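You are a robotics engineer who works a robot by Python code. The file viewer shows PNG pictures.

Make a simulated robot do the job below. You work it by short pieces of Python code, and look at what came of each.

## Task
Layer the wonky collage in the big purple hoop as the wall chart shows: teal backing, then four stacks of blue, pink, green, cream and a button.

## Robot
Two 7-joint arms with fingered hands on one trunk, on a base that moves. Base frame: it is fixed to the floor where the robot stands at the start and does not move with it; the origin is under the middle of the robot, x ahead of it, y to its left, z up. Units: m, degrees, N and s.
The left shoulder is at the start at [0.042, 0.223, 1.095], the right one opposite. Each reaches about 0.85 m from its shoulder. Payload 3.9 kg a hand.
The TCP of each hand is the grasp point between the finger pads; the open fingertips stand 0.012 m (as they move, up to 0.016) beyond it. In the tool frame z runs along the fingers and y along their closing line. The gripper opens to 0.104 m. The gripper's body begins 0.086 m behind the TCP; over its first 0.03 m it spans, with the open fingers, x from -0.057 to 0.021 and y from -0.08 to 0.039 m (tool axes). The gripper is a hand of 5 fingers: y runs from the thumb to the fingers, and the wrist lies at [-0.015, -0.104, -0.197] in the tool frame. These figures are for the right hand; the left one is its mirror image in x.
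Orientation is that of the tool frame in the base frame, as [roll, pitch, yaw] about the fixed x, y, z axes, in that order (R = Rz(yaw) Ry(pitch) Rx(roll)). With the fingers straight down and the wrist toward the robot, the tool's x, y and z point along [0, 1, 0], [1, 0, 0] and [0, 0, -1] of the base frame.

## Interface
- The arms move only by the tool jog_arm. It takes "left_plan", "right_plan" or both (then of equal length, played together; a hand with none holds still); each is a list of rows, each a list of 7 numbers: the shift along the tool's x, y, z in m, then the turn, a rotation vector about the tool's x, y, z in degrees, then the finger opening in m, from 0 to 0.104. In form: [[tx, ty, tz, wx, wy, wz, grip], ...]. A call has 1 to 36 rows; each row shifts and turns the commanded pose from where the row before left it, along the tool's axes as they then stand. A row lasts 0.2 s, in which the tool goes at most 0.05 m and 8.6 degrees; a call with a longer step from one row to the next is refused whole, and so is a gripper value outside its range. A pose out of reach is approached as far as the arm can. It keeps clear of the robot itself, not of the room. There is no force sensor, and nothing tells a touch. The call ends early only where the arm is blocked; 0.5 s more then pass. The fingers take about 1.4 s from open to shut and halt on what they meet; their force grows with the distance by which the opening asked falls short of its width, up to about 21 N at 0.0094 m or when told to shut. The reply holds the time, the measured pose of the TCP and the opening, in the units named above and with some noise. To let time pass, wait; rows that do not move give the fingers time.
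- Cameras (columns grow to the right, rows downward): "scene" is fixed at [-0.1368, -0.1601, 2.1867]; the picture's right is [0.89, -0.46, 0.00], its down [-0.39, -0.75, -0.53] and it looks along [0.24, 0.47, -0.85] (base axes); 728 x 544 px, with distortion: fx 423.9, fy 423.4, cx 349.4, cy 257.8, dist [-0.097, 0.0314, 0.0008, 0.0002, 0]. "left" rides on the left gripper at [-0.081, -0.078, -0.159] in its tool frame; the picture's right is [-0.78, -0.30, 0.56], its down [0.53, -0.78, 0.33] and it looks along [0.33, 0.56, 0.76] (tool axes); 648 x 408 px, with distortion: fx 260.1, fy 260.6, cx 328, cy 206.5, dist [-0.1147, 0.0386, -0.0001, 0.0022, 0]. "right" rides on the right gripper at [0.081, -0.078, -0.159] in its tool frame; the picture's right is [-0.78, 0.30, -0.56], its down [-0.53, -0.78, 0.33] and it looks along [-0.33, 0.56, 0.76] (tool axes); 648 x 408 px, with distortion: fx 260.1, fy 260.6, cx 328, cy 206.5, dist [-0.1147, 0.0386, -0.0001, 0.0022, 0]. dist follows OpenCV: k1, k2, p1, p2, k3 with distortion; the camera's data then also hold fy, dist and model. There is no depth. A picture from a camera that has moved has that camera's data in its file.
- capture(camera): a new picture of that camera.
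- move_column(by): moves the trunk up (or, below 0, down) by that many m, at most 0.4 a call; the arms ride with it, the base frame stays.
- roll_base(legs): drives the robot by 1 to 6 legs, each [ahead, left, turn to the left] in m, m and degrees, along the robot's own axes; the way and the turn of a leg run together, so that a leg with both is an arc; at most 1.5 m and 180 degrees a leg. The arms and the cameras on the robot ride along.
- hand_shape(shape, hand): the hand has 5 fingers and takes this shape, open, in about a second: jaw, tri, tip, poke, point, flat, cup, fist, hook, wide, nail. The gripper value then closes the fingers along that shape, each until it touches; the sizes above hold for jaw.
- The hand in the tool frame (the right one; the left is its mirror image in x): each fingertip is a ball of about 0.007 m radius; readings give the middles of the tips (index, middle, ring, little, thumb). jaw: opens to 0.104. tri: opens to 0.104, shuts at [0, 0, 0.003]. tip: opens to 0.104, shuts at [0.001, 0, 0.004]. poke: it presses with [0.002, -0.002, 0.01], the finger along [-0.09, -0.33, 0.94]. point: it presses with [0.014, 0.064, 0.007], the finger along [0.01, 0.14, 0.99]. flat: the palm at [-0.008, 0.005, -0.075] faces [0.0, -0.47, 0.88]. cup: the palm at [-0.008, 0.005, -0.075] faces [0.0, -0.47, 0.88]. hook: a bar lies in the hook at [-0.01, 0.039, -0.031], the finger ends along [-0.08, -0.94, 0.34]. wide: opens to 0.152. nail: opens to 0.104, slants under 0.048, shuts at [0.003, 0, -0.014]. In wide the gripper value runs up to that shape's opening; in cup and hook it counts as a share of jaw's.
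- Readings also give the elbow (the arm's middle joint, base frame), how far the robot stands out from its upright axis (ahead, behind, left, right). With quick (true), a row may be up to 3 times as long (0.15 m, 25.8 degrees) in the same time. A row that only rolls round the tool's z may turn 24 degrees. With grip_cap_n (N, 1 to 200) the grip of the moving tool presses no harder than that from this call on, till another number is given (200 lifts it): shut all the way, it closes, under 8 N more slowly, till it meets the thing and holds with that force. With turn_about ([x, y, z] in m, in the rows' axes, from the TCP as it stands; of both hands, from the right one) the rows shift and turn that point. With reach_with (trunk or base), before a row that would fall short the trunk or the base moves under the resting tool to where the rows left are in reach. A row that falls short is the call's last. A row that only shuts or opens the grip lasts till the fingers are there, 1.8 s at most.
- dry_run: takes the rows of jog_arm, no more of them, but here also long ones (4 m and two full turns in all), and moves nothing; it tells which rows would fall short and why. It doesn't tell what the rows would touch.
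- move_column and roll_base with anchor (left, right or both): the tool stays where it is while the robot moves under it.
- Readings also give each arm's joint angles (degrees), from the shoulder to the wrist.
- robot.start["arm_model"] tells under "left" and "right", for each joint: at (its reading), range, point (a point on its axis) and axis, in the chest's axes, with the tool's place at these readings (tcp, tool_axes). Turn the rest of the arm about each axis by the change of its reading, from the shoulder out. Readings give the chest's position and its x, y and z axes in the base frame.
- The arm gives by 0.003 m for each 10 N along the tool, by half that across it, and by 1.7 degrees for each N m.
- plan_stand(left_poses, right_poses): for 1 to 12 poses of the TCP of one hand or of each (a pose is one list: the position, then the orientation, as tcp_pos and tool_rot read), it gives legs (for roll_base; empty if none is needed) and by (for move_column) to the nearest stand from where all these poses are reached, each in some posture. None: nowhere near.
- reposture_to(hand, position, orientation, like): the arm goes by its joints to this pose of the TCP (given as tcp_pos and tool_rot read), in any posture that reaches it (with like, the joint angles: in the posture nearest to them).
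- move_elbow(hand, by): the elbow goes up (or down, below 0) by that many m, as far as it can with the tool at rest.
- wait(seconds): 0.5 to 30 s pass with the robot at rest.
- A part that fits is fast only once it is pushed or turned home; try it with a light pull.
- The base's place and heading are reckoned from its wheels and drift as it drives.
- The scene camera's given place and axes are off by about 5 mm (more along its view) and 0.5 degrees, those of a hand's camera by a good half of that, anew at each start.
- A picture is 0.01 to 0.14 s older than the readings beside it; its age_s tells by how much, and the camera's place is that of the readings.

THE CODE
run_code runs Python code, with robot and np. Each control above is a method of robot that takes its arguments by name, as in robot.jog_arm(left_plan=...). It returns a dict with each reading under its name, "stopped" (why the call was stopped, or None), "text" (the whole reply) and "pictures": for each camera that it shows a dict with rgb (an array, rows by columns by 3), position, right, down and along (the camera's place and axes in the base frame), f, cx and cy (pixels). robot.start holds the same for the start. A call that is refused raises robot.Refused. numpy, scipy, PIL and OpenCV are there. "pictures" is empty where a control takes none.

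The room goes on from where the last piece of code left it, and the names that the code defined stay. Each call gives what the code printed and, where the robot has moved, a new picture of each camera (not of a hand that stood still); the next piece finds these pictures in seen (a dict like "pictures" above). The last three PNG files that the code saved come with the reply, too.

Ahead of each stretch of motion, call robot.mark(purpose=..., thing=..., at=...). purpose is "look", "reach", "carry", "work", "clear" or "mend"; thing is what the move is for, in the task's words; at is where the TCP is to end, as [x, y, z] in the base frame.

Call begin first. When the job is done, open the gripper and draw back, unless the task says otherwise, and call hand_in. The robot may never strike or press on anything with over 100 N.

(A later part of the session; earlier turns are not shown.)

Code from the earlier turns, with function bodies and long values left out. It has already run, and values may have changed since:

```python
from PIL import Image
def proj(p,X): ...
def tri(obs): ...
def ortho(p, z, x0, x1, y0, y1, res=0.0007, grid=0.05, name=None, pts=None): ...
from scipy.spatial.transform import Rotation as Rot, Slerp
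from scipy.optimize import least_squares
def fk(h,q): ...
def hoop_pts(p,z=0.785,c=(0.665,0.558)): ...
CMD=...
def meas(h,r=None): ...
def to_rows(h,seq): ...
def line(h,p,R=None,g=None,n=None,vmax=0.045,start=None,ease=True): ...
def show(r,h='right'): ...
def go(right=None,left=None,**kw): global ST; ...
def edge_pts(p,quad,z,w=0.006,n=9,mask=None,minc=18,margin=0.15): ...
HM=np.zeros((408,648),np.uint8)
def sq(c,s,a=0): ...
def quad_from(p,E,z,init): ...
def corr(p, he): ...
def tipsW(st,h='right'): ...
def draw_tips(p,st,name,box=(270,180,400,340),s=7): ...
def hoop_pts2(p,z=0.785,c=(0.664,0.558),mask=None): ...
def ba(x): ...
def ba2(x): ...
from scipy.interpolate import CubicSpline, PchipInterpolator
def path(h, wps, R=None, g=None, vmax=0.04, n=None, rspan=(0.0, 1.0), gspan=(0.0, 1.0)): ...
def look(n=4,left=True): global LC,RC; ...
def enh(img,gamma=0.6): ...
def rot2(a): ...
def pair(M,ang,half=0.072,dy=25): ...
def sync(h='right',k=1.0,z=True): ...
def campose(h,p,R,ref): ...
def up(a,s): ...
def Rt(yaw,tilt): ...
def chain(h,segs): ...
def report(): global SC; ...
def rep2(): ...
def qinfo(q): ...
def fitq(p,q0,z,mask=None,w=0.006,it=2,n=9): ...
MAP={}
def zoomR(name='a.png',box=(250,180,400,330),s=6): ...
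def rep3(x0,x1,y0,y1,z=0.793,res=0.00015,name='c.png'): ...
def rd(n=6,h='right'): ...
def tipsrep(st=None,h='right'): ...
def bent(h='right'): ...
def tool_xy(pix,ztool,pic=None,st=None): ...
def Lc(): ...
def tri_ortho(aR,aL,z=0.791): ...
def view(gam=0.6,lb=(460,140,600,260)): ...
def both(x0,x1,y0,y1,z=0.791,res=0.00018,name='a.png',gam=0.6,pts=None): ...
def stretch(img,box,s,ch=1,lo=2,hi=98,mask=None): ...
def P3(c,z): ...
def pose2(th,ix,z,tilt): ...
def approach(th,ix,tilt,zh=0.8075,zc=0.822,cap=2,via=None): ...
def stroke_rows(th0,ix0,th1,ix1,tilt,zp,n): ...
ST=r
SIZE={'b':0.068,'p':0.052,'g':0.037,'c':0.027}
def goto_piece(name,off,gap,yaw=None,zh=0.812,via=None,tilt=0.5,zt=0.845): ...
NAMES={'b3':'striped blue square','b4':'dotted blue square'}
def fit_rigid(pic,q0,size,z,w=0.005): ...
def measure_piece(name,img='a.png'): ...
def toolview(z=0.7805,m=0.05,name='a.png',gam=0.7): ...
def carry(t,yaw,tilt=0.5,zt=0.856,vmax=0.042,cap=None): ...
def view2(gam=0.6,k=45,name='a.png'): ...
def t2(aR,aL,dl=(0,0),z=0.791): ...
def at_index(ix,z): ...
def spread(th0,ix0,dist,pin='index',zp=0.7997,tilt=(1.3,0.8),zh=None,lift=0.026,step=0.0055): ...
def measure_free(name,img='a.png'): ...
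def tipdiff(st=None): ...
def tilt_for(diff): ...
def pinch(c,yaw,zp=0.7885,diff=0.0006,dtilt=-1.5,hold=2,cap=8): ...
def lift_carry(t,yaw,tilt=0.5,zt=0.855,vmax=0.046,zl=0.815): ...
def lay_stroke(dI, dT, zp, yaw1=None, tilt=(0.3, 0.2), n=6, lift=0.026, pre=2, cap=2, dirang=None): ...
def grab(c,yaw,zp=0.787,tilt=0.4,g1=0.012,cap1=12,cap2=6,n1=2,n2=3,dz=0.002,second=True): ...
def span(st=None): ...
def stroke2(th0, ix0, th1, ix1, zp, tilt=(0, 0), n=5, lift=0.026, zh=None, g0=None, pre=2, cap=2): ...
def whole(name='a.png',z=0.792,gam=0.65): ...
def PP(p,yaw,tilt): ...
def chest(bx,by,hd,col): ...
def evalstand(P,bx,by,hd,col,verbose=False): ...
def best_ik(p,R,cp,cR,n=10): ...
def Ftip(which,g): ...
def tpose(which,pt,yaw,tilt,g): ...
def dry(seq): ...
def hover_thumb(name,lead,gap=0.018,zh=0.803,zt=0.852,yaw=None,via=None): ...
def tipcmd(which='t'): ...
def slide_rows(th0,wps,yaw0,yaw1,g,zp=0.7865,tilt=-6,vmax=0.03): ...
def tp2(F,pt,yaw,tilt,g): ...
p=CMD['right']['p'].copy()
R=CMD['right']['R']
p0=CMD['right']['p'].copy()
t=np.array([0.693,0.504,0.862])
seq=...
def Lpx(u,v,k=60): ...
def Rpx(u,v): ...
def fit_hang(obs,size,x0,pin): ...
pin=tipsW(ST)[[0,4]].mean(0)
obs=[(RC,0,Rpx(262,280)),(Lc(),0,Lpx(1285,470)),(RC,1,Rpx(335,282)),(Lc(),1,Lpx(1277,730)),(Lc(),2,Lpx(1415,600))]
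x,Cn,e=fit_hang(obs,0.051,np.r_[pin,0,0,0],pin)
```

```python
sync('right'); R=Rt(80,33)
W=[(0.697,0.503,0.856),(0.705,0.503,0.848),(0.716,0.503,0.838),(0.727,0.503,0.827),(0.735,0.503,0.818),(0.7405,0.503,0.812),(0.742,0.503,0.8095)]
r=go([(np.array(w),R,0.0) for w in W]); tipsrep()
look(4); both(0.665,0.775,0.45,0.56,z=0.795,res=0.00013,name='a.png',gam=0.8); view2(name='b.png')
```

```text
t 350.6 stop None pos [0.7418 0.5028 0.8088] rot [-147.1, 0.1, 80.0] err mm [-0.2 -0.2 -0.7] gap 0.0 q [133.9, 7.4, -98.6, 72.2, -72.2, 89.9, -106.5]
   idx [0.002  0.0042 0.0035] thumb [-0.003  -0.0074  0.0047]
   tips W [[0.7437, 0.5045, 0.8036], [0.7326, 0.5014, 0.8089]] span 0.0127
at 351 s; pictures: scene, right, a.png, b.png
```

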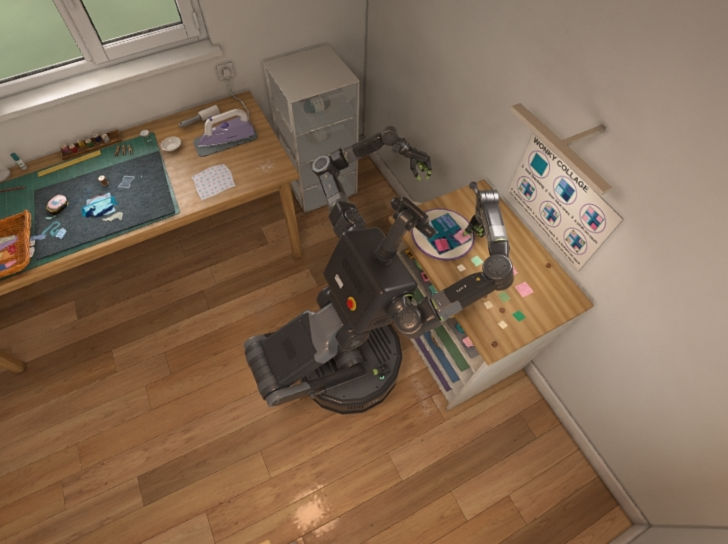

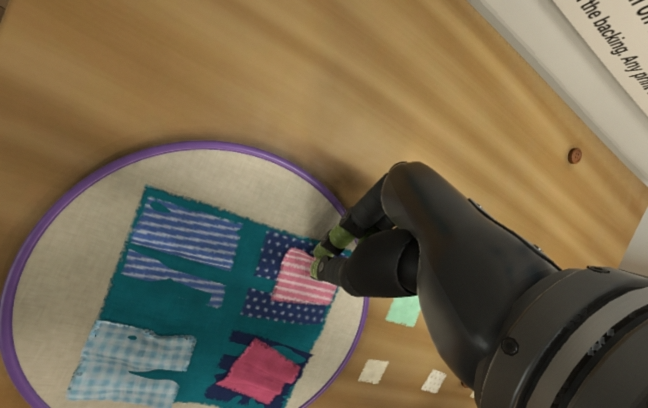

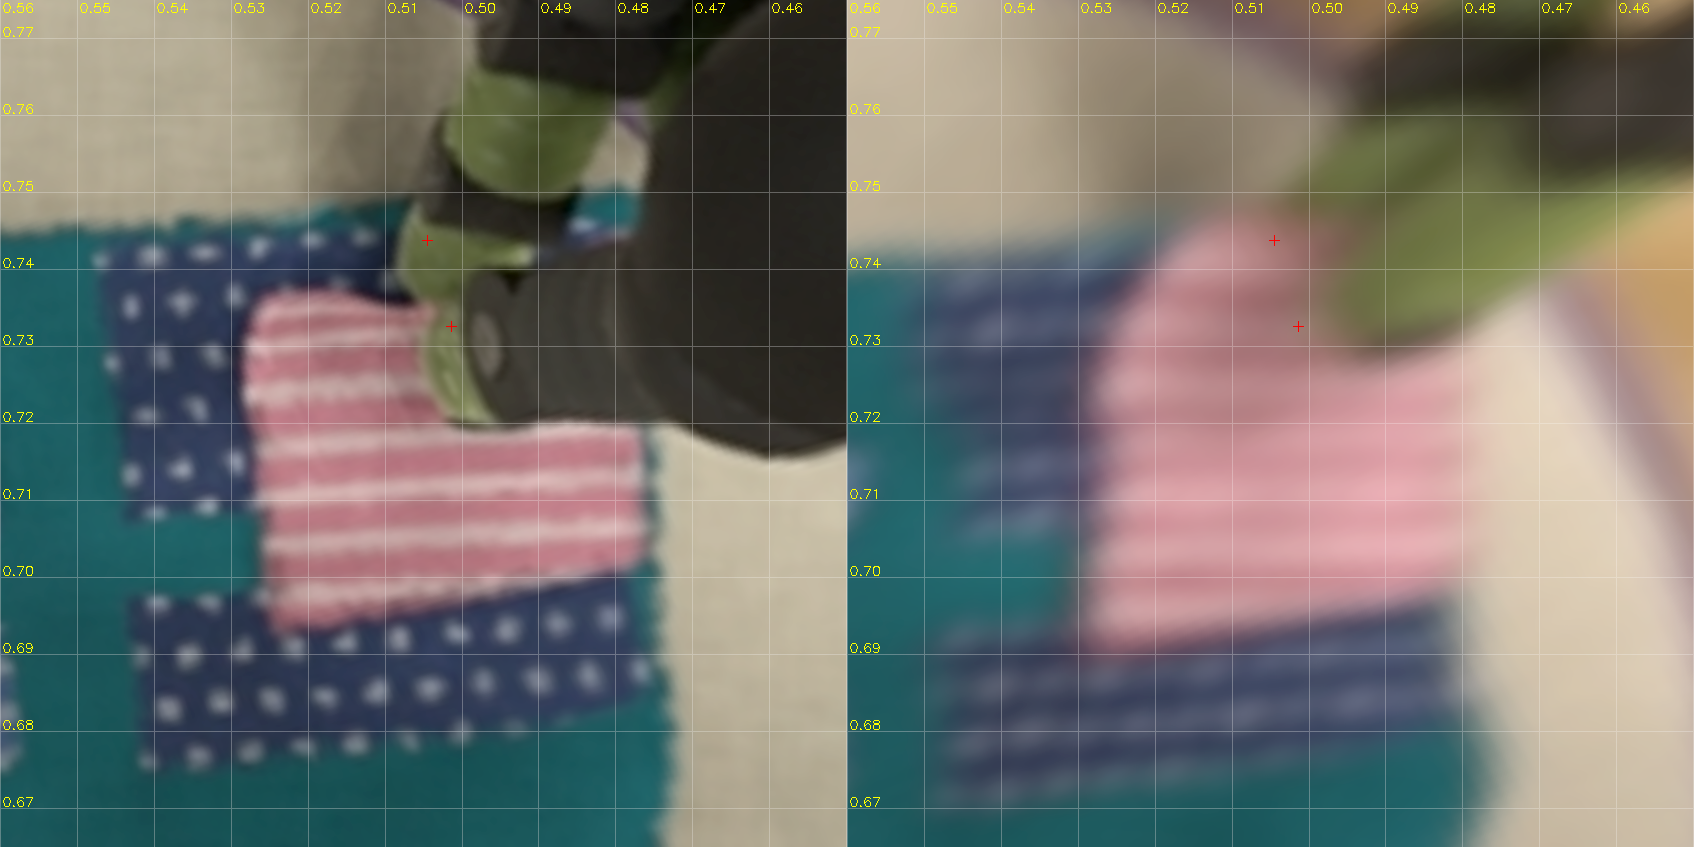

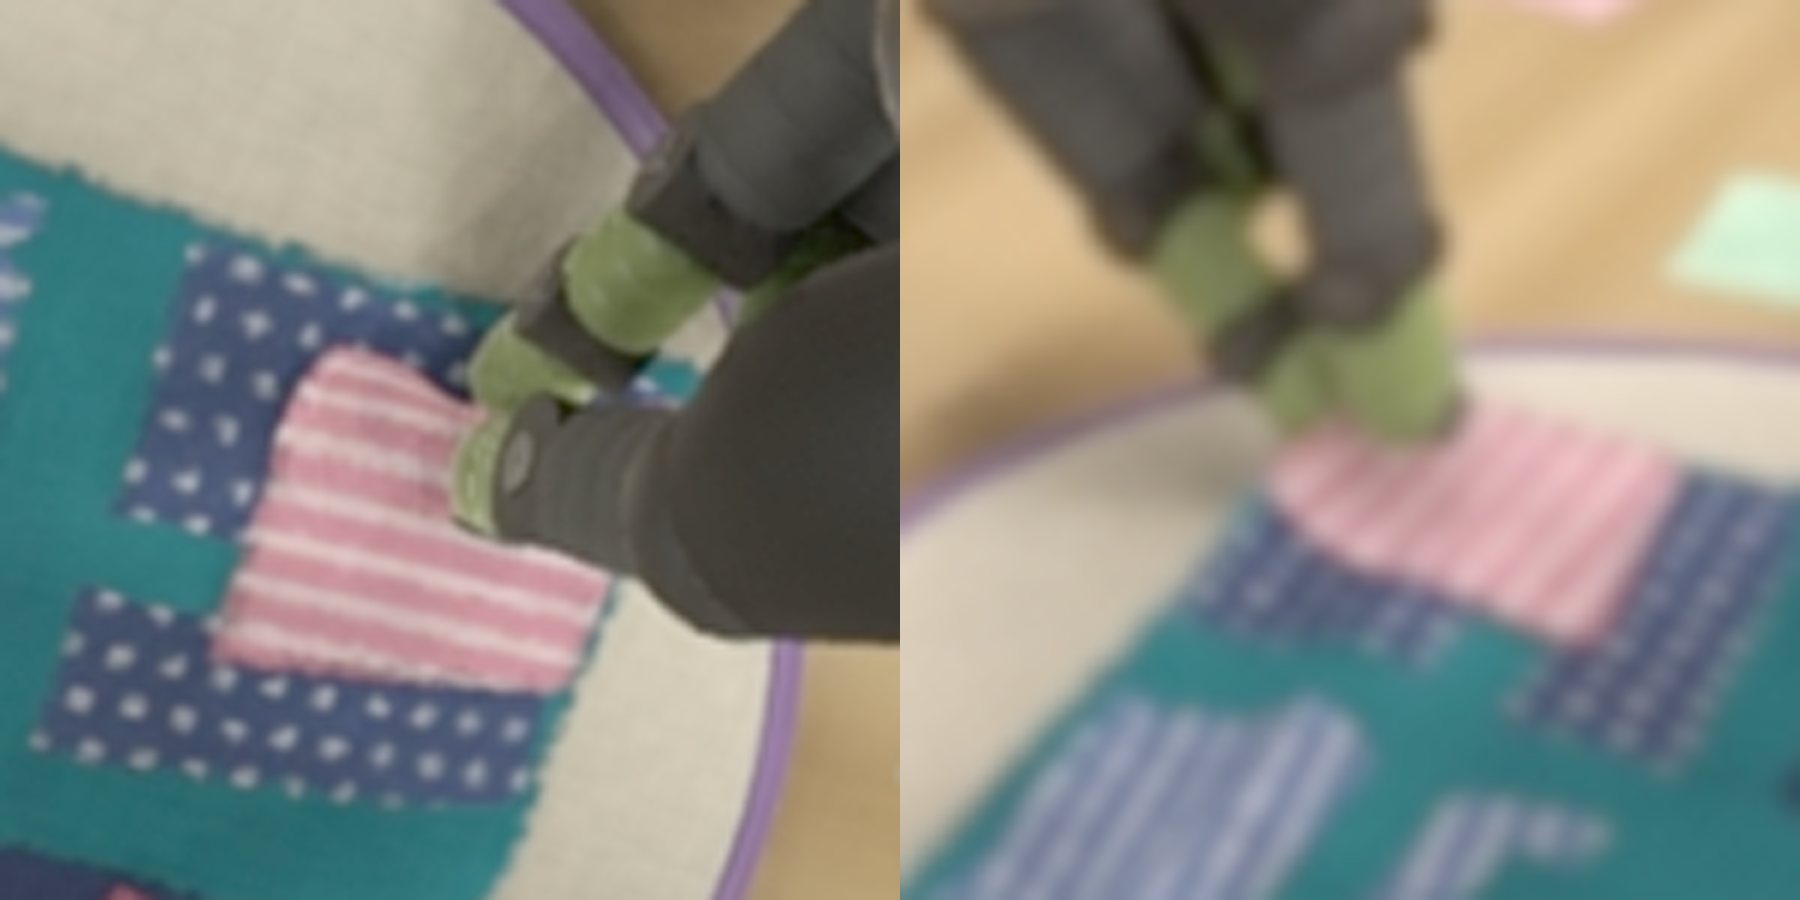

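```python
sync('right'); p=CMD['right']['p'].copy(); R=CMD['right']['R']
seq=[(p+[-0.003,0.002,-0.0005],R,0.0),(p+[-0.0065,0.0035,-0.001],R,0.0)]
r=go(seq); tipsrep()
look(3); both(0.665,0.775,0.45,0.56,z=0.795,res=0.00013,name='b.png',gam=0.8)
def release(dist=0.023,g1=0.02,tilt1=15,n=4,up=0.03,dz=0.001):
    sync('right'); R0=CMD['right']['R']; yaw=np.degrees(np.arctan2(R0[1,0],R0[0,0])); tilt0=np.degrees(np.arcsin(-R0[2,1]))
    F0=np.array(ST['right_fingertips'])[0]; F1=Ftip('i',g1); i0=CMD['right']['p']+R0@F0
    u=np.array([np.sin(np.radians(yaw)),-np.cos(np.radians(yaw)),0]); seq=[]
    for i in range(1,n+1):
        s=i/n; seq.append(tp2(F0+(F1-F0)*s,i0+u*dist*s+[0,0,dz*s],yaw,tilt0+(tilt1-tilt0)*s,g1*s))
    p,R,g=seq[-1]
    seq+=[(p+u*0.002+[0,0,0.003],R,g),(p+u*0.003+[0,0,0.014],R,g),(p+u*0.003+[0,0,up],R,g)]
    r=go(seq); tipsrep(); return r
robot.mark(purpose='clear',thing=NAMES['p4'],at=[0.748,0.505,0.84])
release()
look(4); both(0.665,0.775,0.45,0.56,z=0.795,res=0.00013,name='a.png',gam=0.8)
```

```text
t 354.5 stop None pos [0.7351 0.5067 0.8066] rot [-147.1, 0.1, 80.0] err mm [-0.2  0.4 -1.2] gap 0.0 q [133.9, 7.3, -98.5, 73.6, -72.3, 89.6, -105.2]
   idx [0.002  0.0042 0.0035] thumb [-0.003  -0.0074  0.0047]
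   tips W [[0.737, 0.5084, 0.8014], [0.7259, 0.5053, 0.8067]] span 0.0127
t 356.8 stop None pos [0.7465 0.5054 0.8399] rot [-164.6, -0.1, 80.0] err mm [-1.1 -0.6 -0.9] gap 0.0184 q [141.8, 8.5, -100.7, 83.9, -82.3, 84.7, -96.6]
   idx [0.0001 0.0164 0.0046] thumb [ 0.0004 -0.0175  0.0024]
   tips W [[0.7609, 0.503, 0.8311], [0.7293, 0.5088, 0.8422]] span 0.034
at 357 s; pictures: scene, right, b.png, a.png
```

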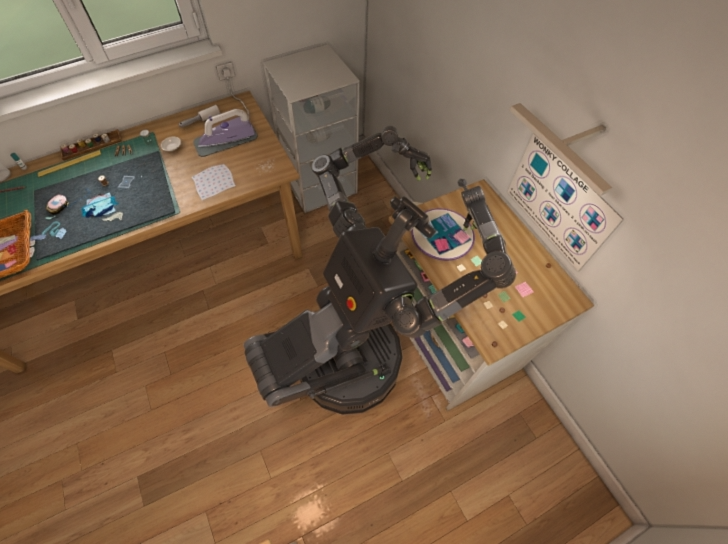

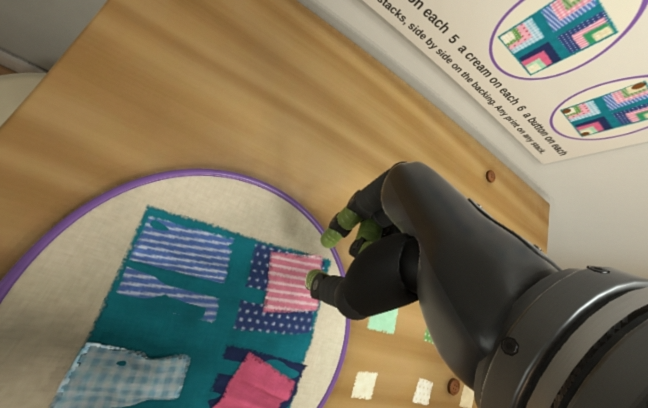

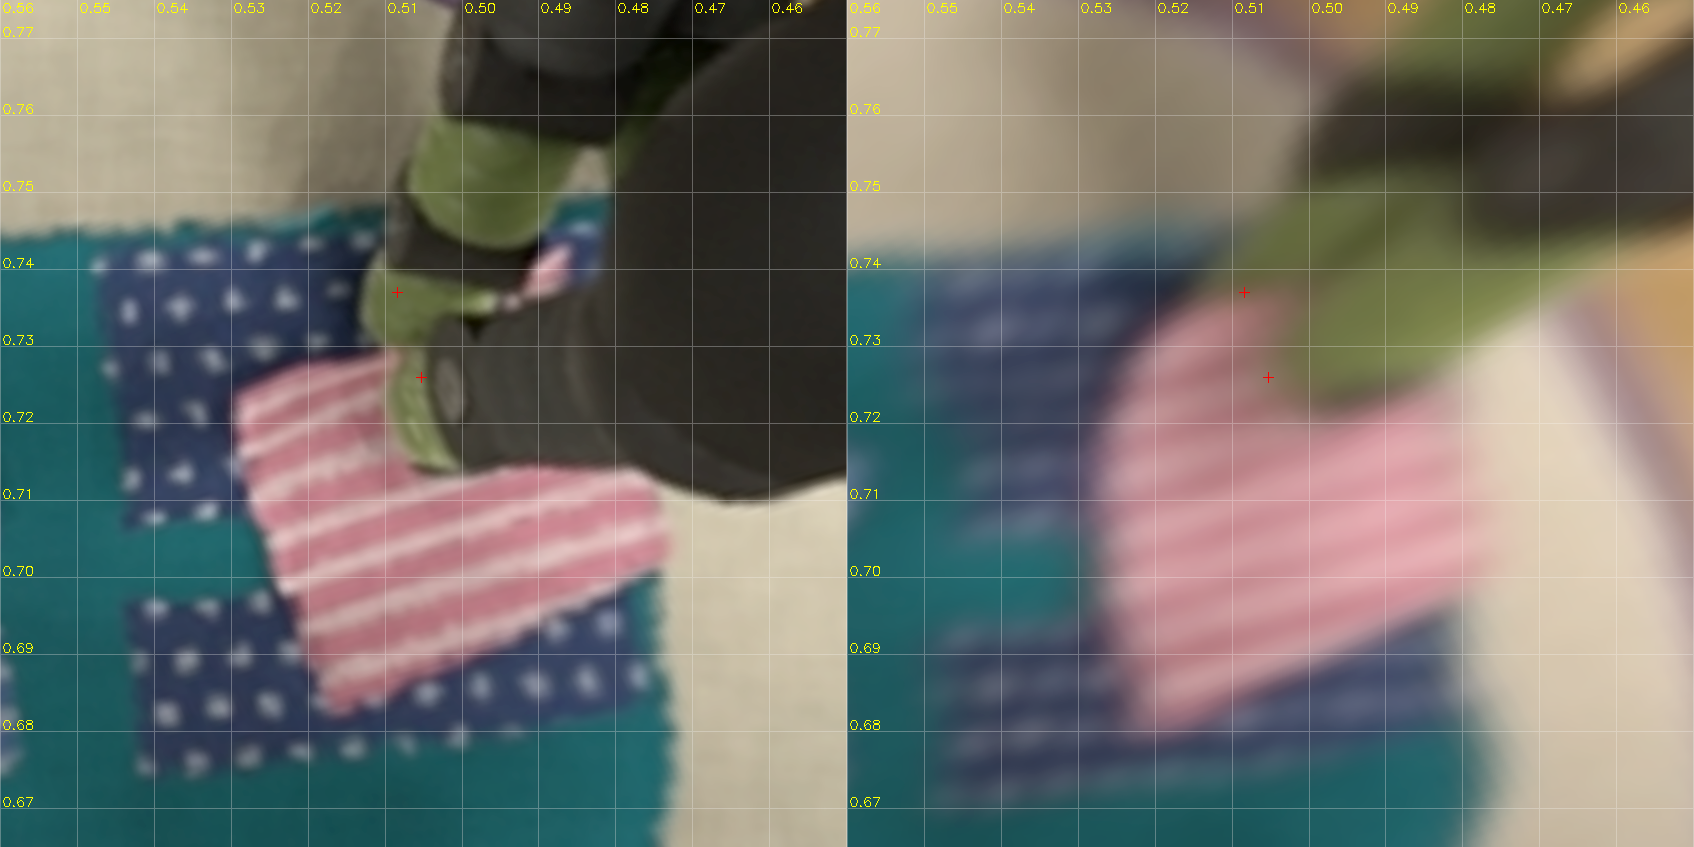

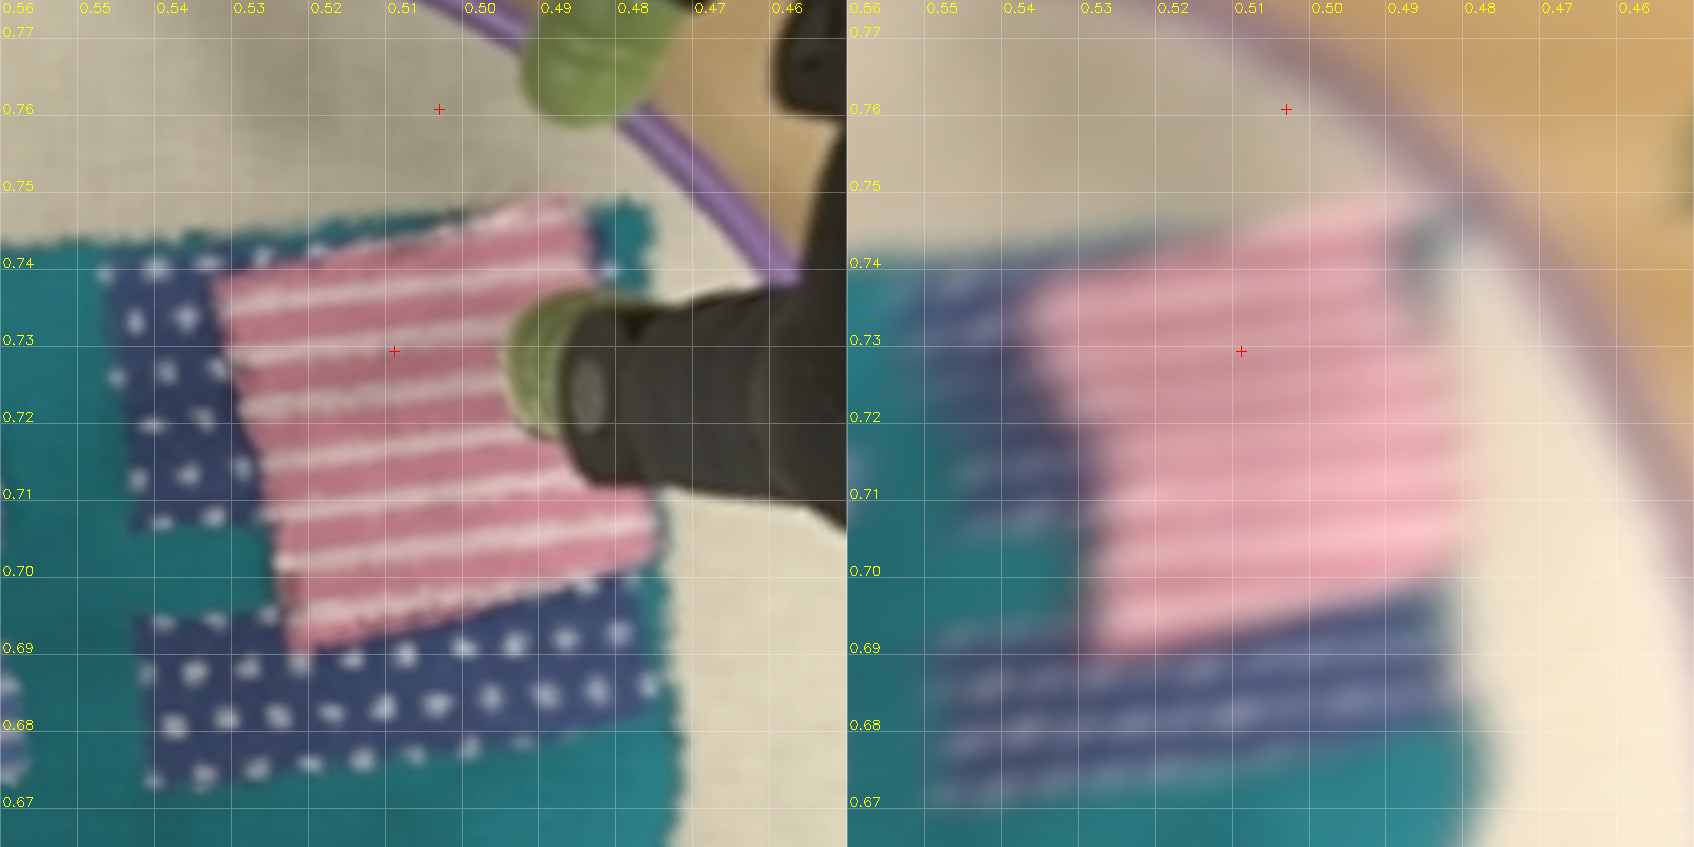

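```python
LEAD=0.0215
def mfree(name,img='a.png'):
    look(5,left=False); size=SIZE[name[0]]
    q,cnt=fitq(RC,MAP[name],0.7805,mask=HM,w=0.005,n=11)
    if q is None: q=MAP[name]; print('fit failed')
    c,ang,s=qinfo(q); print('   c',np.round(c,4),'ang',round(ang,1),'sides',np.round(s*1000,1),cnt)
    P=np.r_[tipsW(ST)[[0,4]][:,:2],q]; m=size/2+0.016
    Image.fromarray(enh(ortho(RC,0.7805,c[0]-m,c[0]+m,c[1]-m,c[1]+m,res=2*m/600,grid=0.01,pts=P),0.7)).save(img)
    return q
r=hover_thumb('p3',LEAD)
if r: q=mfree('p3')
```

```text
t 360.0 stop None pos [0.803  0.1763 0.8094] rot [175.1, -0.2, -1.7] err mm [1.9 0.  1.8] gap 0.0161 q [146.1, 26.4, -126.7, 82.1, -87.4, 105.8, -46.8]
   idx [-0.0003  0.0151  0.0038] thumb [-0.0007 -0.0175  0.0032]
   tips W [[0.8023, 0.1609, 0.8069], [0.8028, 0.1935, 0.8047]] span 0.0326
   c [0.7972 0.1953] ang -2.3 sides [51.2 55.4 49.  52.4] [11 11  0  4]
at 360 s; pictures: scene, right, a.png
```

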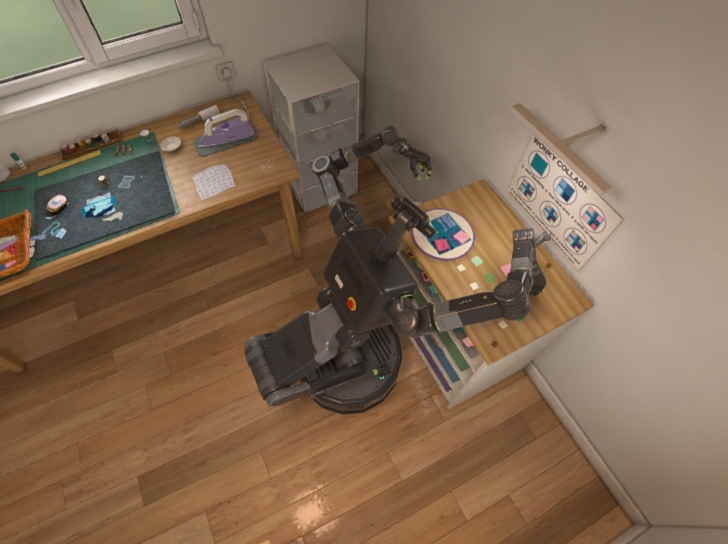

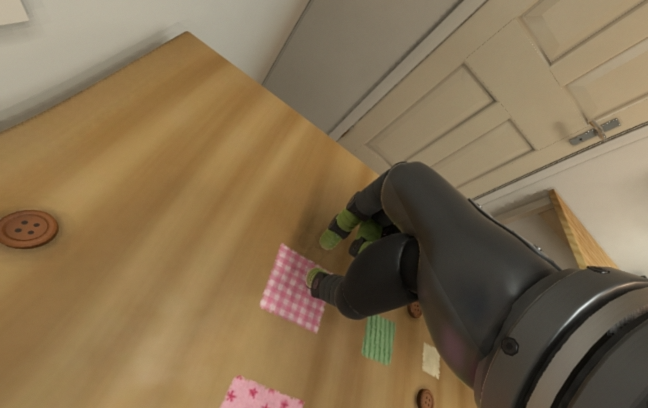

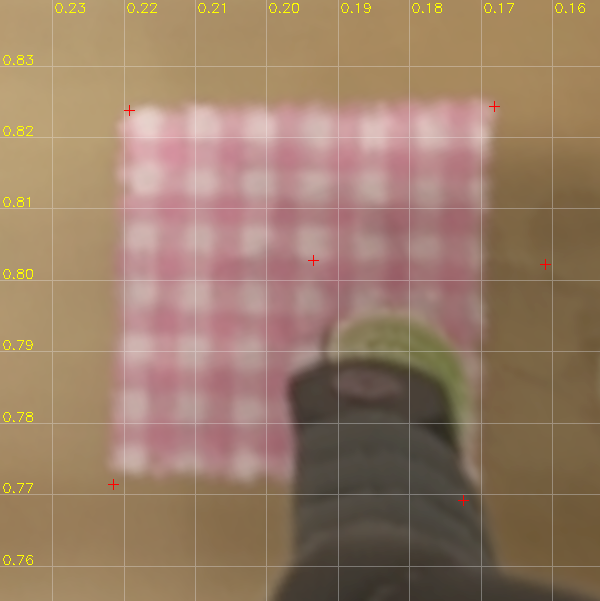

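```python
def edge_pick(name,th0,yaw0,wps=None,xe=None,zp=0.7863,vmax=0.038,lift=0.048,cap=3,yaw1=0.0):
    sync('right'); g=CMD['right']['g']; Ft=np.array(ST['right_fingertips'])[4]; Fc=np.array([0,-0.0072,0.003])
    xe=th0[0] if xe is None else xe; tl=-6
    seq=[tp2(Ft,P3(th0,z),yaw0,tl,g) for z in (0.795,0.7885,zp)]
    P=np.array([th0]+list(wps or [])+[(xe,0.0275)],float); d=np.r_[0,np.cumsum(np.linalg.norm(np.diff(P,axis=0),axis=1))]
    sp=PchipInterpolator(d,P,axis=0); n=int(max(4,np.ceil(1.5*d[-1]/vmax)))
    for i in range(1,n+1):
        t=i/n; s=3*t*t-2*t**3; seq.append(tp2(Ft,P3(sp(s*d[-1]),zp),yaw0+(yaw1-yaw0)*s,tl,g))
    a=np.array([xe,0.0275,zp]); b=np.array([xe,0.0198,zp+0.0002]); c=np.array([xe,0.0162,0.7875])
    for i in range(1,7):
        s=i/6; seq.append(tp2(Ft,a+(b-a)*s,yaw1,tl+(44.5-tl)*s,g))
    n1=len(seq)
    for i in range(1,6):
        s=i/5; seq.append(tp2(Ft+(Fc-Ft)*s,b+(c-b)*min(1,s*1.3),yaw1,45,g*(1-s)))
    seq+=[tp2(Fc,c+[0,-0.0005,0.001],yaw1,45,0.0),tp2(Fc,c+[0,-0.001,0.003],yaw1,45,0.0)]
    if not (len(seq)<=36 and dry(seq)): print('rows',len(seq)); return None
    robot.mark(purpose='reach',thing=NAMES[name],at=[float(v) for v in seq[-1][0]])
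    r=go(seq,grip_cap_n=cap); tipsrep()
    if r['stopped']: return r
    robot.mark(purpose='carry',thing=NAMES[name],at=[float(v) for v in TARGET[name]])
    sync('right'); p=CMD['right']['p'].copy(); R=CMD['right']['R']; k=lift/0.048
    r=go([(p+np.array(v)*[1,1,k],R,0.0) for v in ([0,0.001,0.006],[0,0.005,0.018],[0,0.013,0.034],[0,0.022,0.048])]); tipsrep()
    look(1,left=False); Image.fromarray(up(enh(RC['rgb'],0.6)[190:340,235:385],5)).save('a.png')
    return r
TARGET={'p3':(0.735,0.603,0.81),'p2':(0.635,0.603,0.81)}
edge_pick('p3',(0.798,0.191),-1.7);
```

```text
t 365.8 stop None pos [0.7997 0.0094 0.7873] rot [-134.9, -0.1, -0.1] err mm [ 1.7  1.4 -0.2] gap 0.0001 q [134.9, 56.4, -111.2, 54.8, -70.6, 95.3, -92.7]
   idx [0.0022 0.0031 0.0042] thumb [-0.0013 -0.0088  0.0053]
   tips W [[0.8019, 0.0102, 0.7821], [0.7984, 0.0194, 0.7898]] span 0.0125
t 367.1 stop None pos [0.7996 0.0314 0.8338] rot [-134.9, 0.0, -0.1] err mm [-0.1  0.  -1.5] gap 0.0001 q [139.7, 54.2, -111.4, 55.6, -69.7, 99.6, -89.1]
   idx [0.0022 0.0031 0.0042] thumb [-0.0001 -0.0087  0.0045]
   tips W [[0.8018, 0.0322, 0.8286], [0.7995, 0.0407, 0.8368]] span 0.012
at 367 s; pictures: scene, right, a.png
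```

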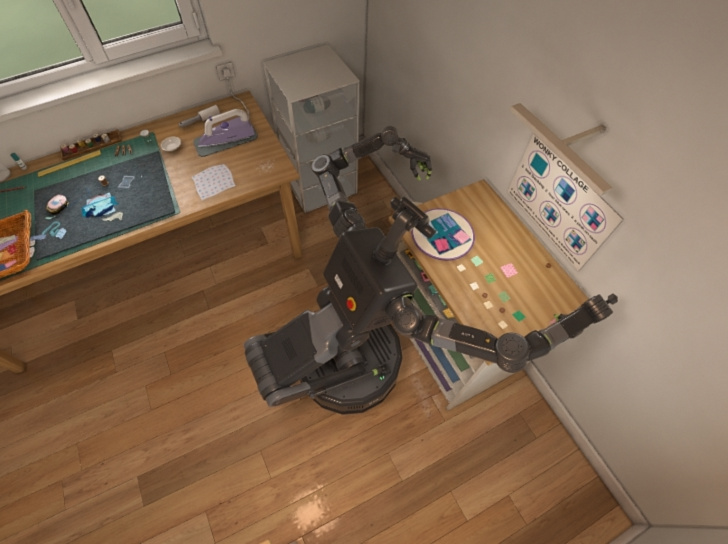

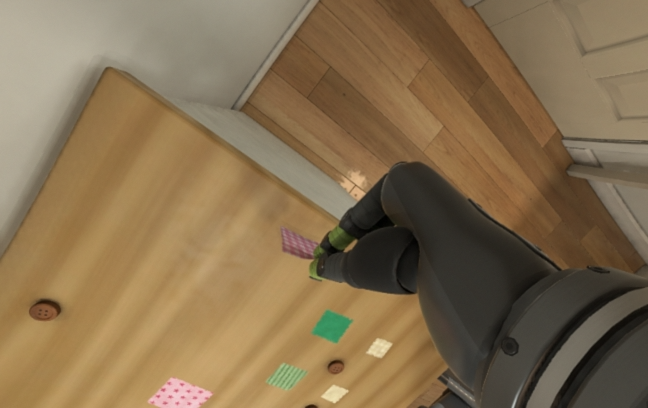

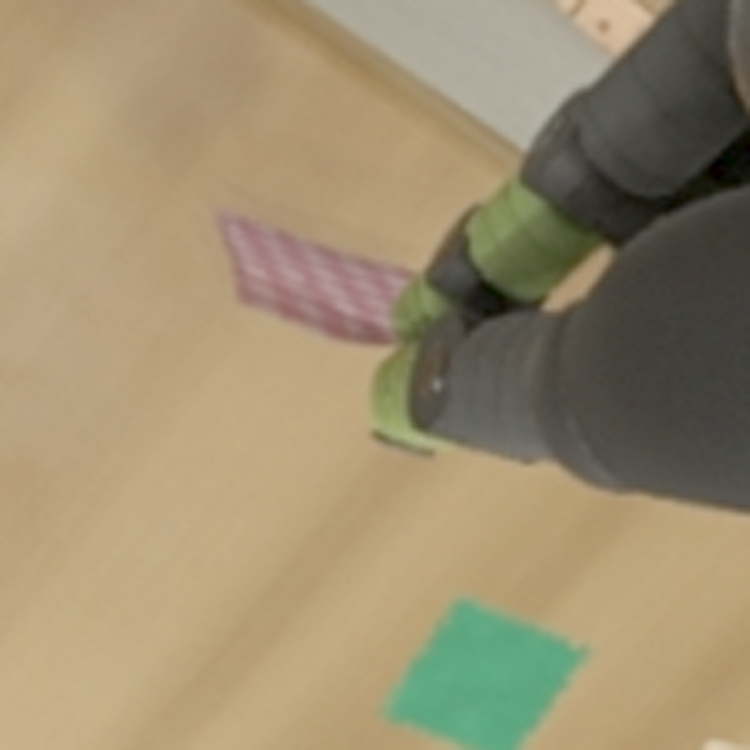

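```python
def carry_hang(t,yaw=80,tilt=34,zc=0.872):
    sync('right'); p0=CMD['right']['p'].copy(); t=np.array(t,float); m=(p0+t)/2
    seq=path('right',[np.r_[p0[:2]+[-0.004,0.05],min(zc-0.01,p0[2]+0.024)],np.r_[m[:2],zc],np.r_[t[:2]+[0.003,-0.05],t[2]+0.006],t],R=Rt(yaw,tilt),g=0.0,vmax=0.044,rspan=(0.05,0.85))
    if not dry(seq): return None
    r=go(seq); tipsrep(); return r
r=carry_hang((0.676,0.598,0.862))
if r:
    look(1); view2(name='a.png',k=70)
```

```text
t 374.6 stop None pos [0.6733 0.5975 0.8608] rot [-146.0, -0.1, 80.2] err mm [-2.7 -0.5 -1.2] gap 0.0001 q [139.3, -5.4, -92.8, 67.3, -66.6, 94.8, -97.1]
   idx [0.0024 0.0018 0.0037] thumb [-0.0036 -0.0072  0.0051]
   tips W [[0.6731, 0.6, 0.8567], [0.664, 0.5955, 0.8606]] span 0.0109
at 375 s; pictures: scene, right, a.png
```

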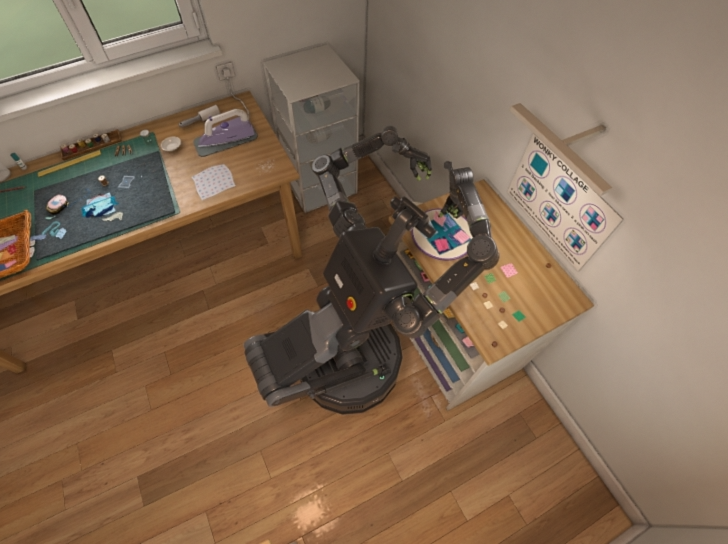

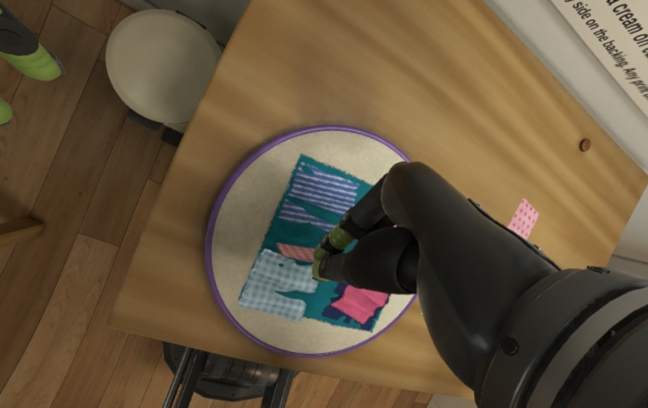

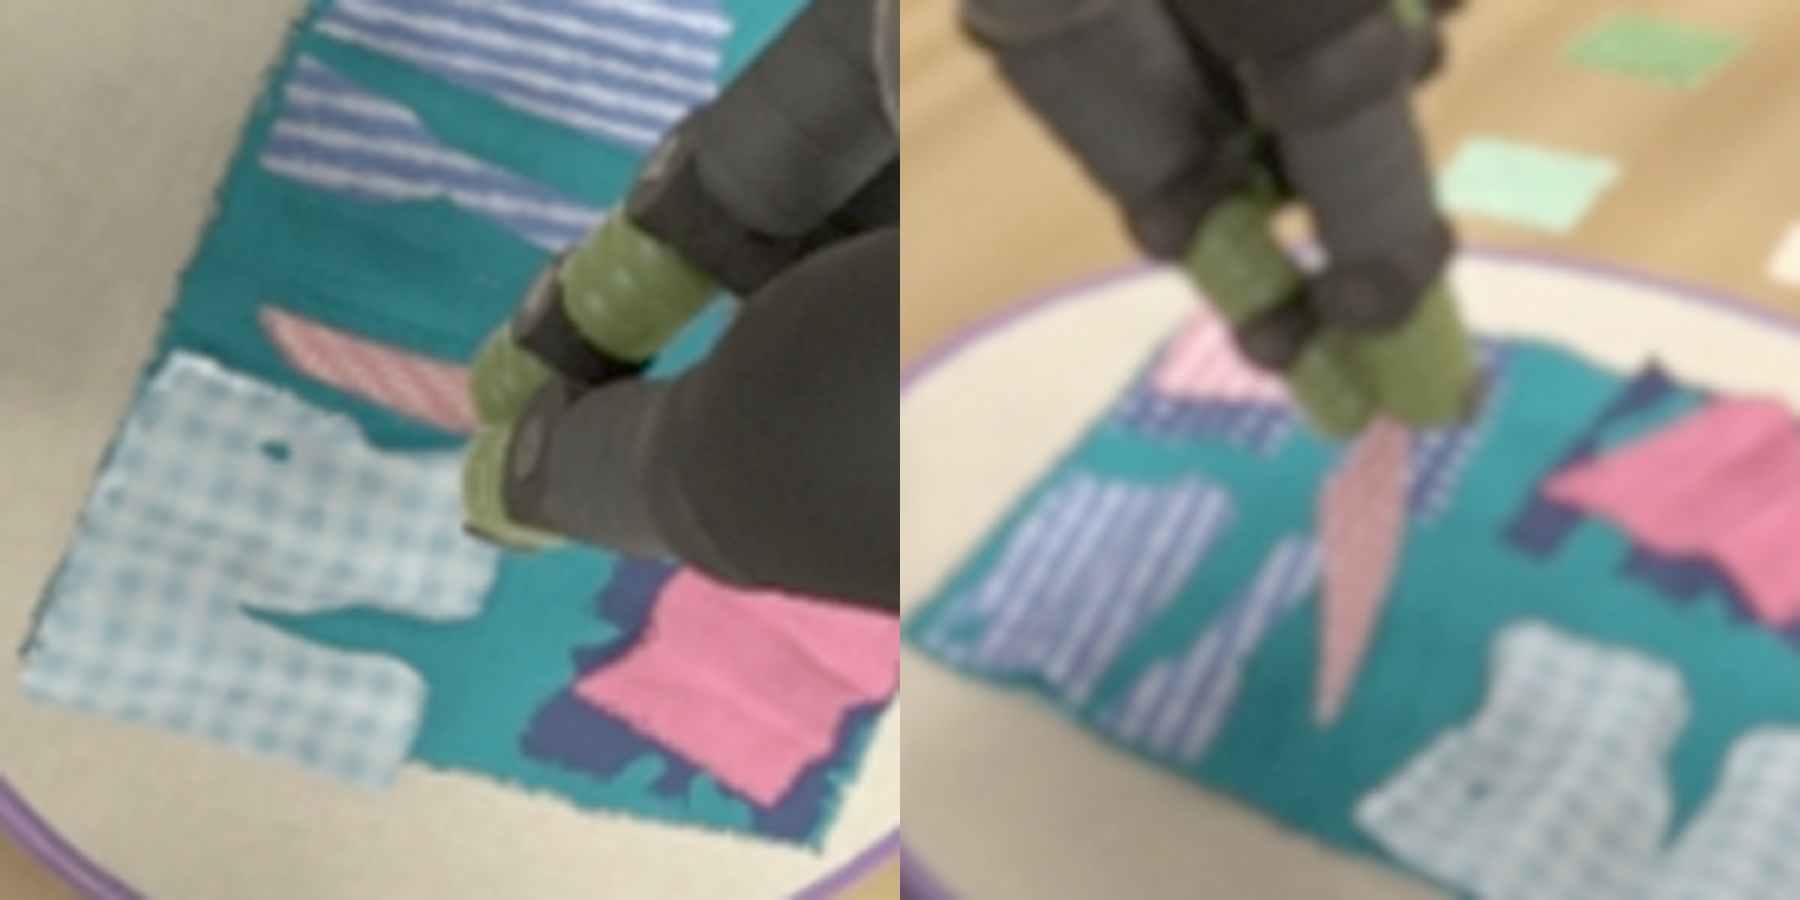

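```python
def lay(xe,y,L,zs=0.794,yaw=80,tilt=33,ye=None):
    # sweep-lay a hanging piece of free length L; TCP ends at xe
    sync('right'); R=Rt(yaw,tilt); p0=CMD['right']['p'].copy(); ze=zs+0.0150; ye=y if ye is None else ye
    fr=[(0.10,0.12),(0.26,0.28),(0.46,0.48),(0.67,0.69),(0.84,0.86),(0.95,0.97),(1,1)] if L>0.04 else [(0.15,0.17),(0.40,0.42),(0.68,0.70),(0.90,0.92),(1,1)]
    seq=[(np.array([p0[0]+(xe-p0[0])*b,p0[1]+(y-p0[1])*min(1,a*5)+(ye-y)*b,p0[2]+(ze-p0[2])*a]),R,0.0) for a,b in fr]
    if not dry(seq): return None
    r=go(seq); tipsrep(); return r
r=lay(0.7245,0.598,0.05)
look(2); both(0.655,0.765,0.545,0.655,z=0.795,res=0.00013,name='a.png',gam=0.8)
```

```text
t 380.0 stop None pos [0.7257 0.5971 0.8099] rot [-146.9, 0.3, 80.2] err mm [ 1.2 -0.9  0.9] gap 0.0001 q [132.0, -8.2, -94.3, 58.2, -74.2, 93.3, -104.0]
   idx [0.0024 0.0018 0.0037] thumb [-0.0036 -0.0072  0.0051]
   tips W [[0.7256, 0.5995, 0.8058], [0.7164, 0.5951, 0.8096]] span 0.0109
at 380 s; pictures: scene, right, a.png
```

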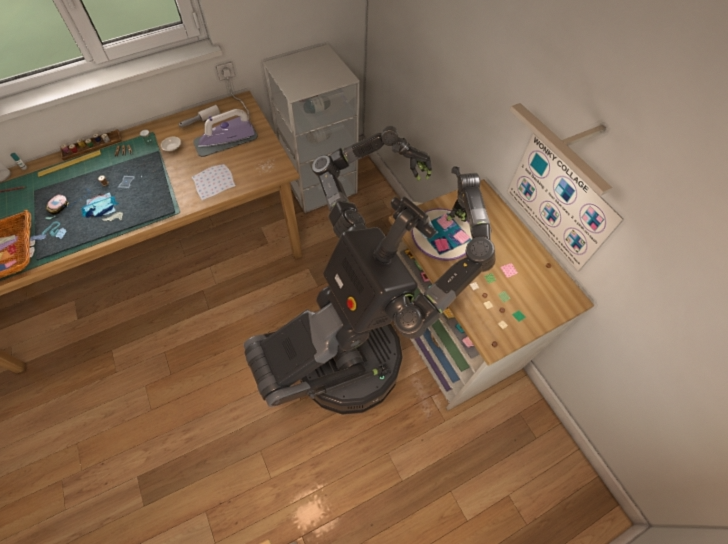

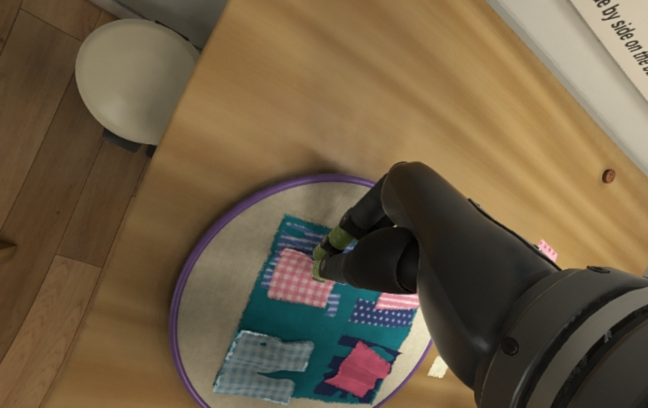

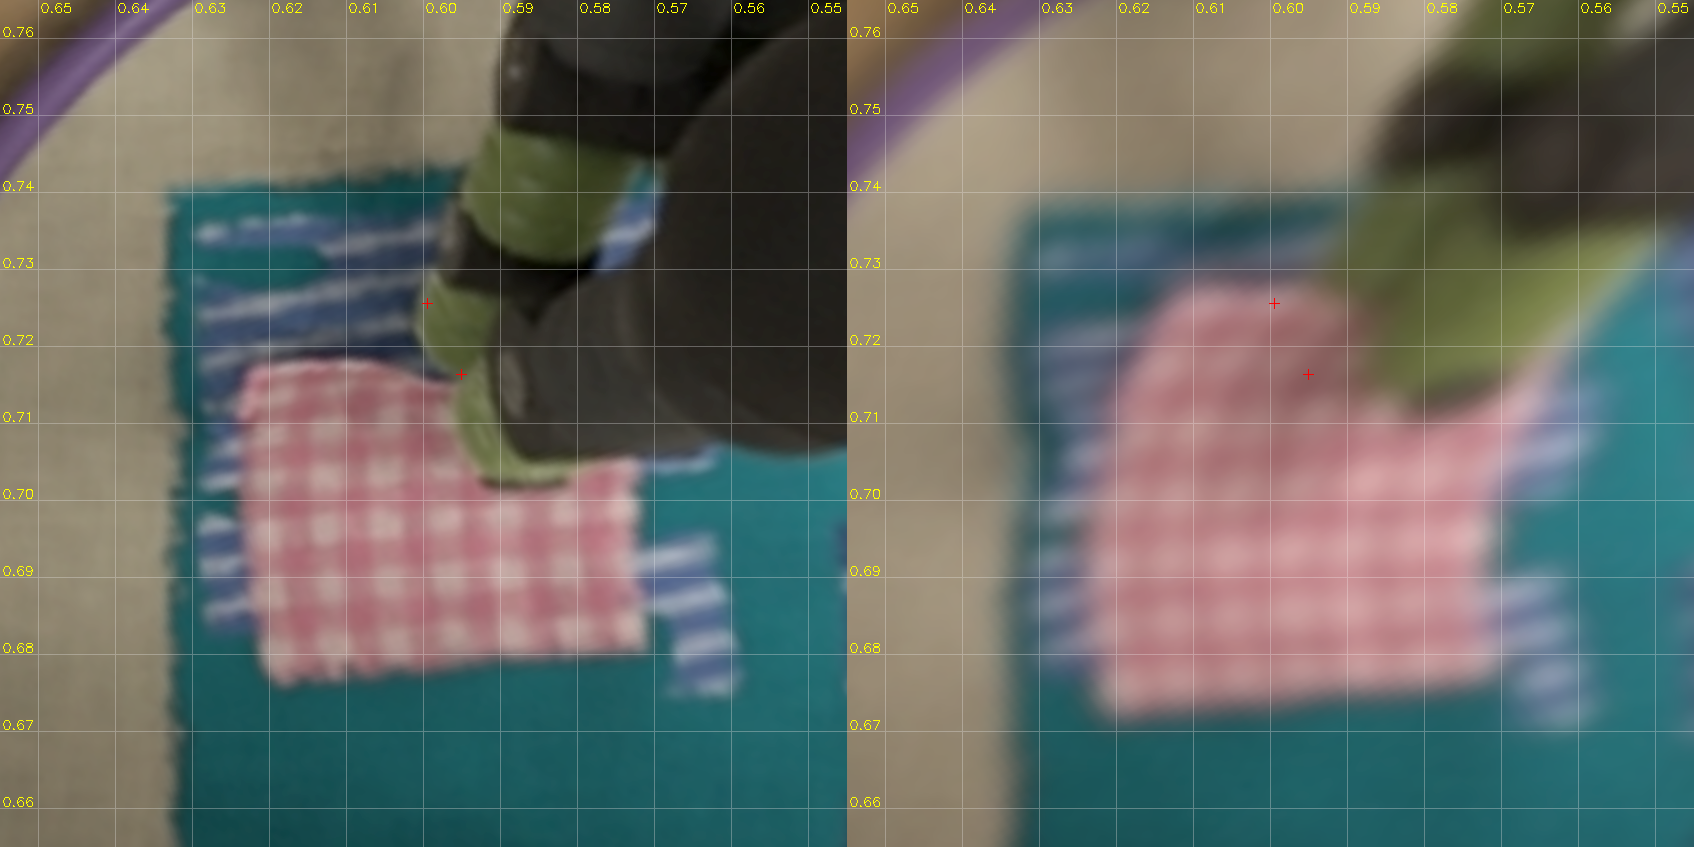

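```python
def release(pre=(0,0),dist=0.022,g1=0.02,tilt1=15,n=4,up=0.03,dz=0.0,dyaw=0):
    sync('right'); R0=CMD['right']['R']; yaw=np.degrees(np.arctan2(R0[1,0],R0[0,0])); tilt0=np.degrees(np.arcsin(-R0[2,1]))
    p0=CMD['right']['p'].copy(); seq=[]
    if np.linalg.norm(pre)>0 or dyaw:
        for s in (0.6,1.0): seq.append((p0+np.r_[pre,0]*s,Rt(yaw+dyaw*s,tilt0),0.0))
        p0,R0,_=seq[-1]; yaw+=dyaw
    F0=np.array(ST['right_fingertips'])[0]; F1=Ftip('i',g1); i0=p0+R0@F0
    u=np.array([np.sin(np.radians(yaw)),-np.cos(np.radians(yaw)),0])
    for i in range(1,n+1):
        s=i/n; seq.append(tp2(F0+(F1-F0)*s,i0+u*dist*s+[0,0,dz*s],yaw,tilt0+(tilt1-tilt0)*s,g1*s))
    p,R,g=seq[-1]
    seq+=[(p+u*0.002+[0,0,0.003],R,g),(p+u*0.003+[0,0,0.014],R,g),(p+u*0.003+[0,0,up],R,g)]
    if not dry(seq): return None
    r=go(seq); tipsrep(); return r
robot.mark(purpose='clear',thing=NAMES['p3'],at=[0.74,0.597,0.84])
release(pre=(0.0025,0.002),dz=-0.001)
look(4); both(0.655,0.765,0.545,0.655,z=0.795,res=0.00013,name='a.png',gam=0.8)
```

```text
t 382.6 stop None pos [0.7373 0.5984 0.8446] rot [-165.3, -0.2, 80.3] err mm [-0.4 -1.   1.4] gap 0.0226 q [136.8, -6.7, -91.5, 69.4, -88.6, 92.4, -94.8]
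   idx [0.     0.0174 0.0032] thumb [ 0.0001 -0.0186  0.0025]
   tips W [[0.7531, 0.5957, 0.8371], [0.719, 0.6016, 0.8469]] span 0.036
at 383 s; pictures: scene, right, a.png
```

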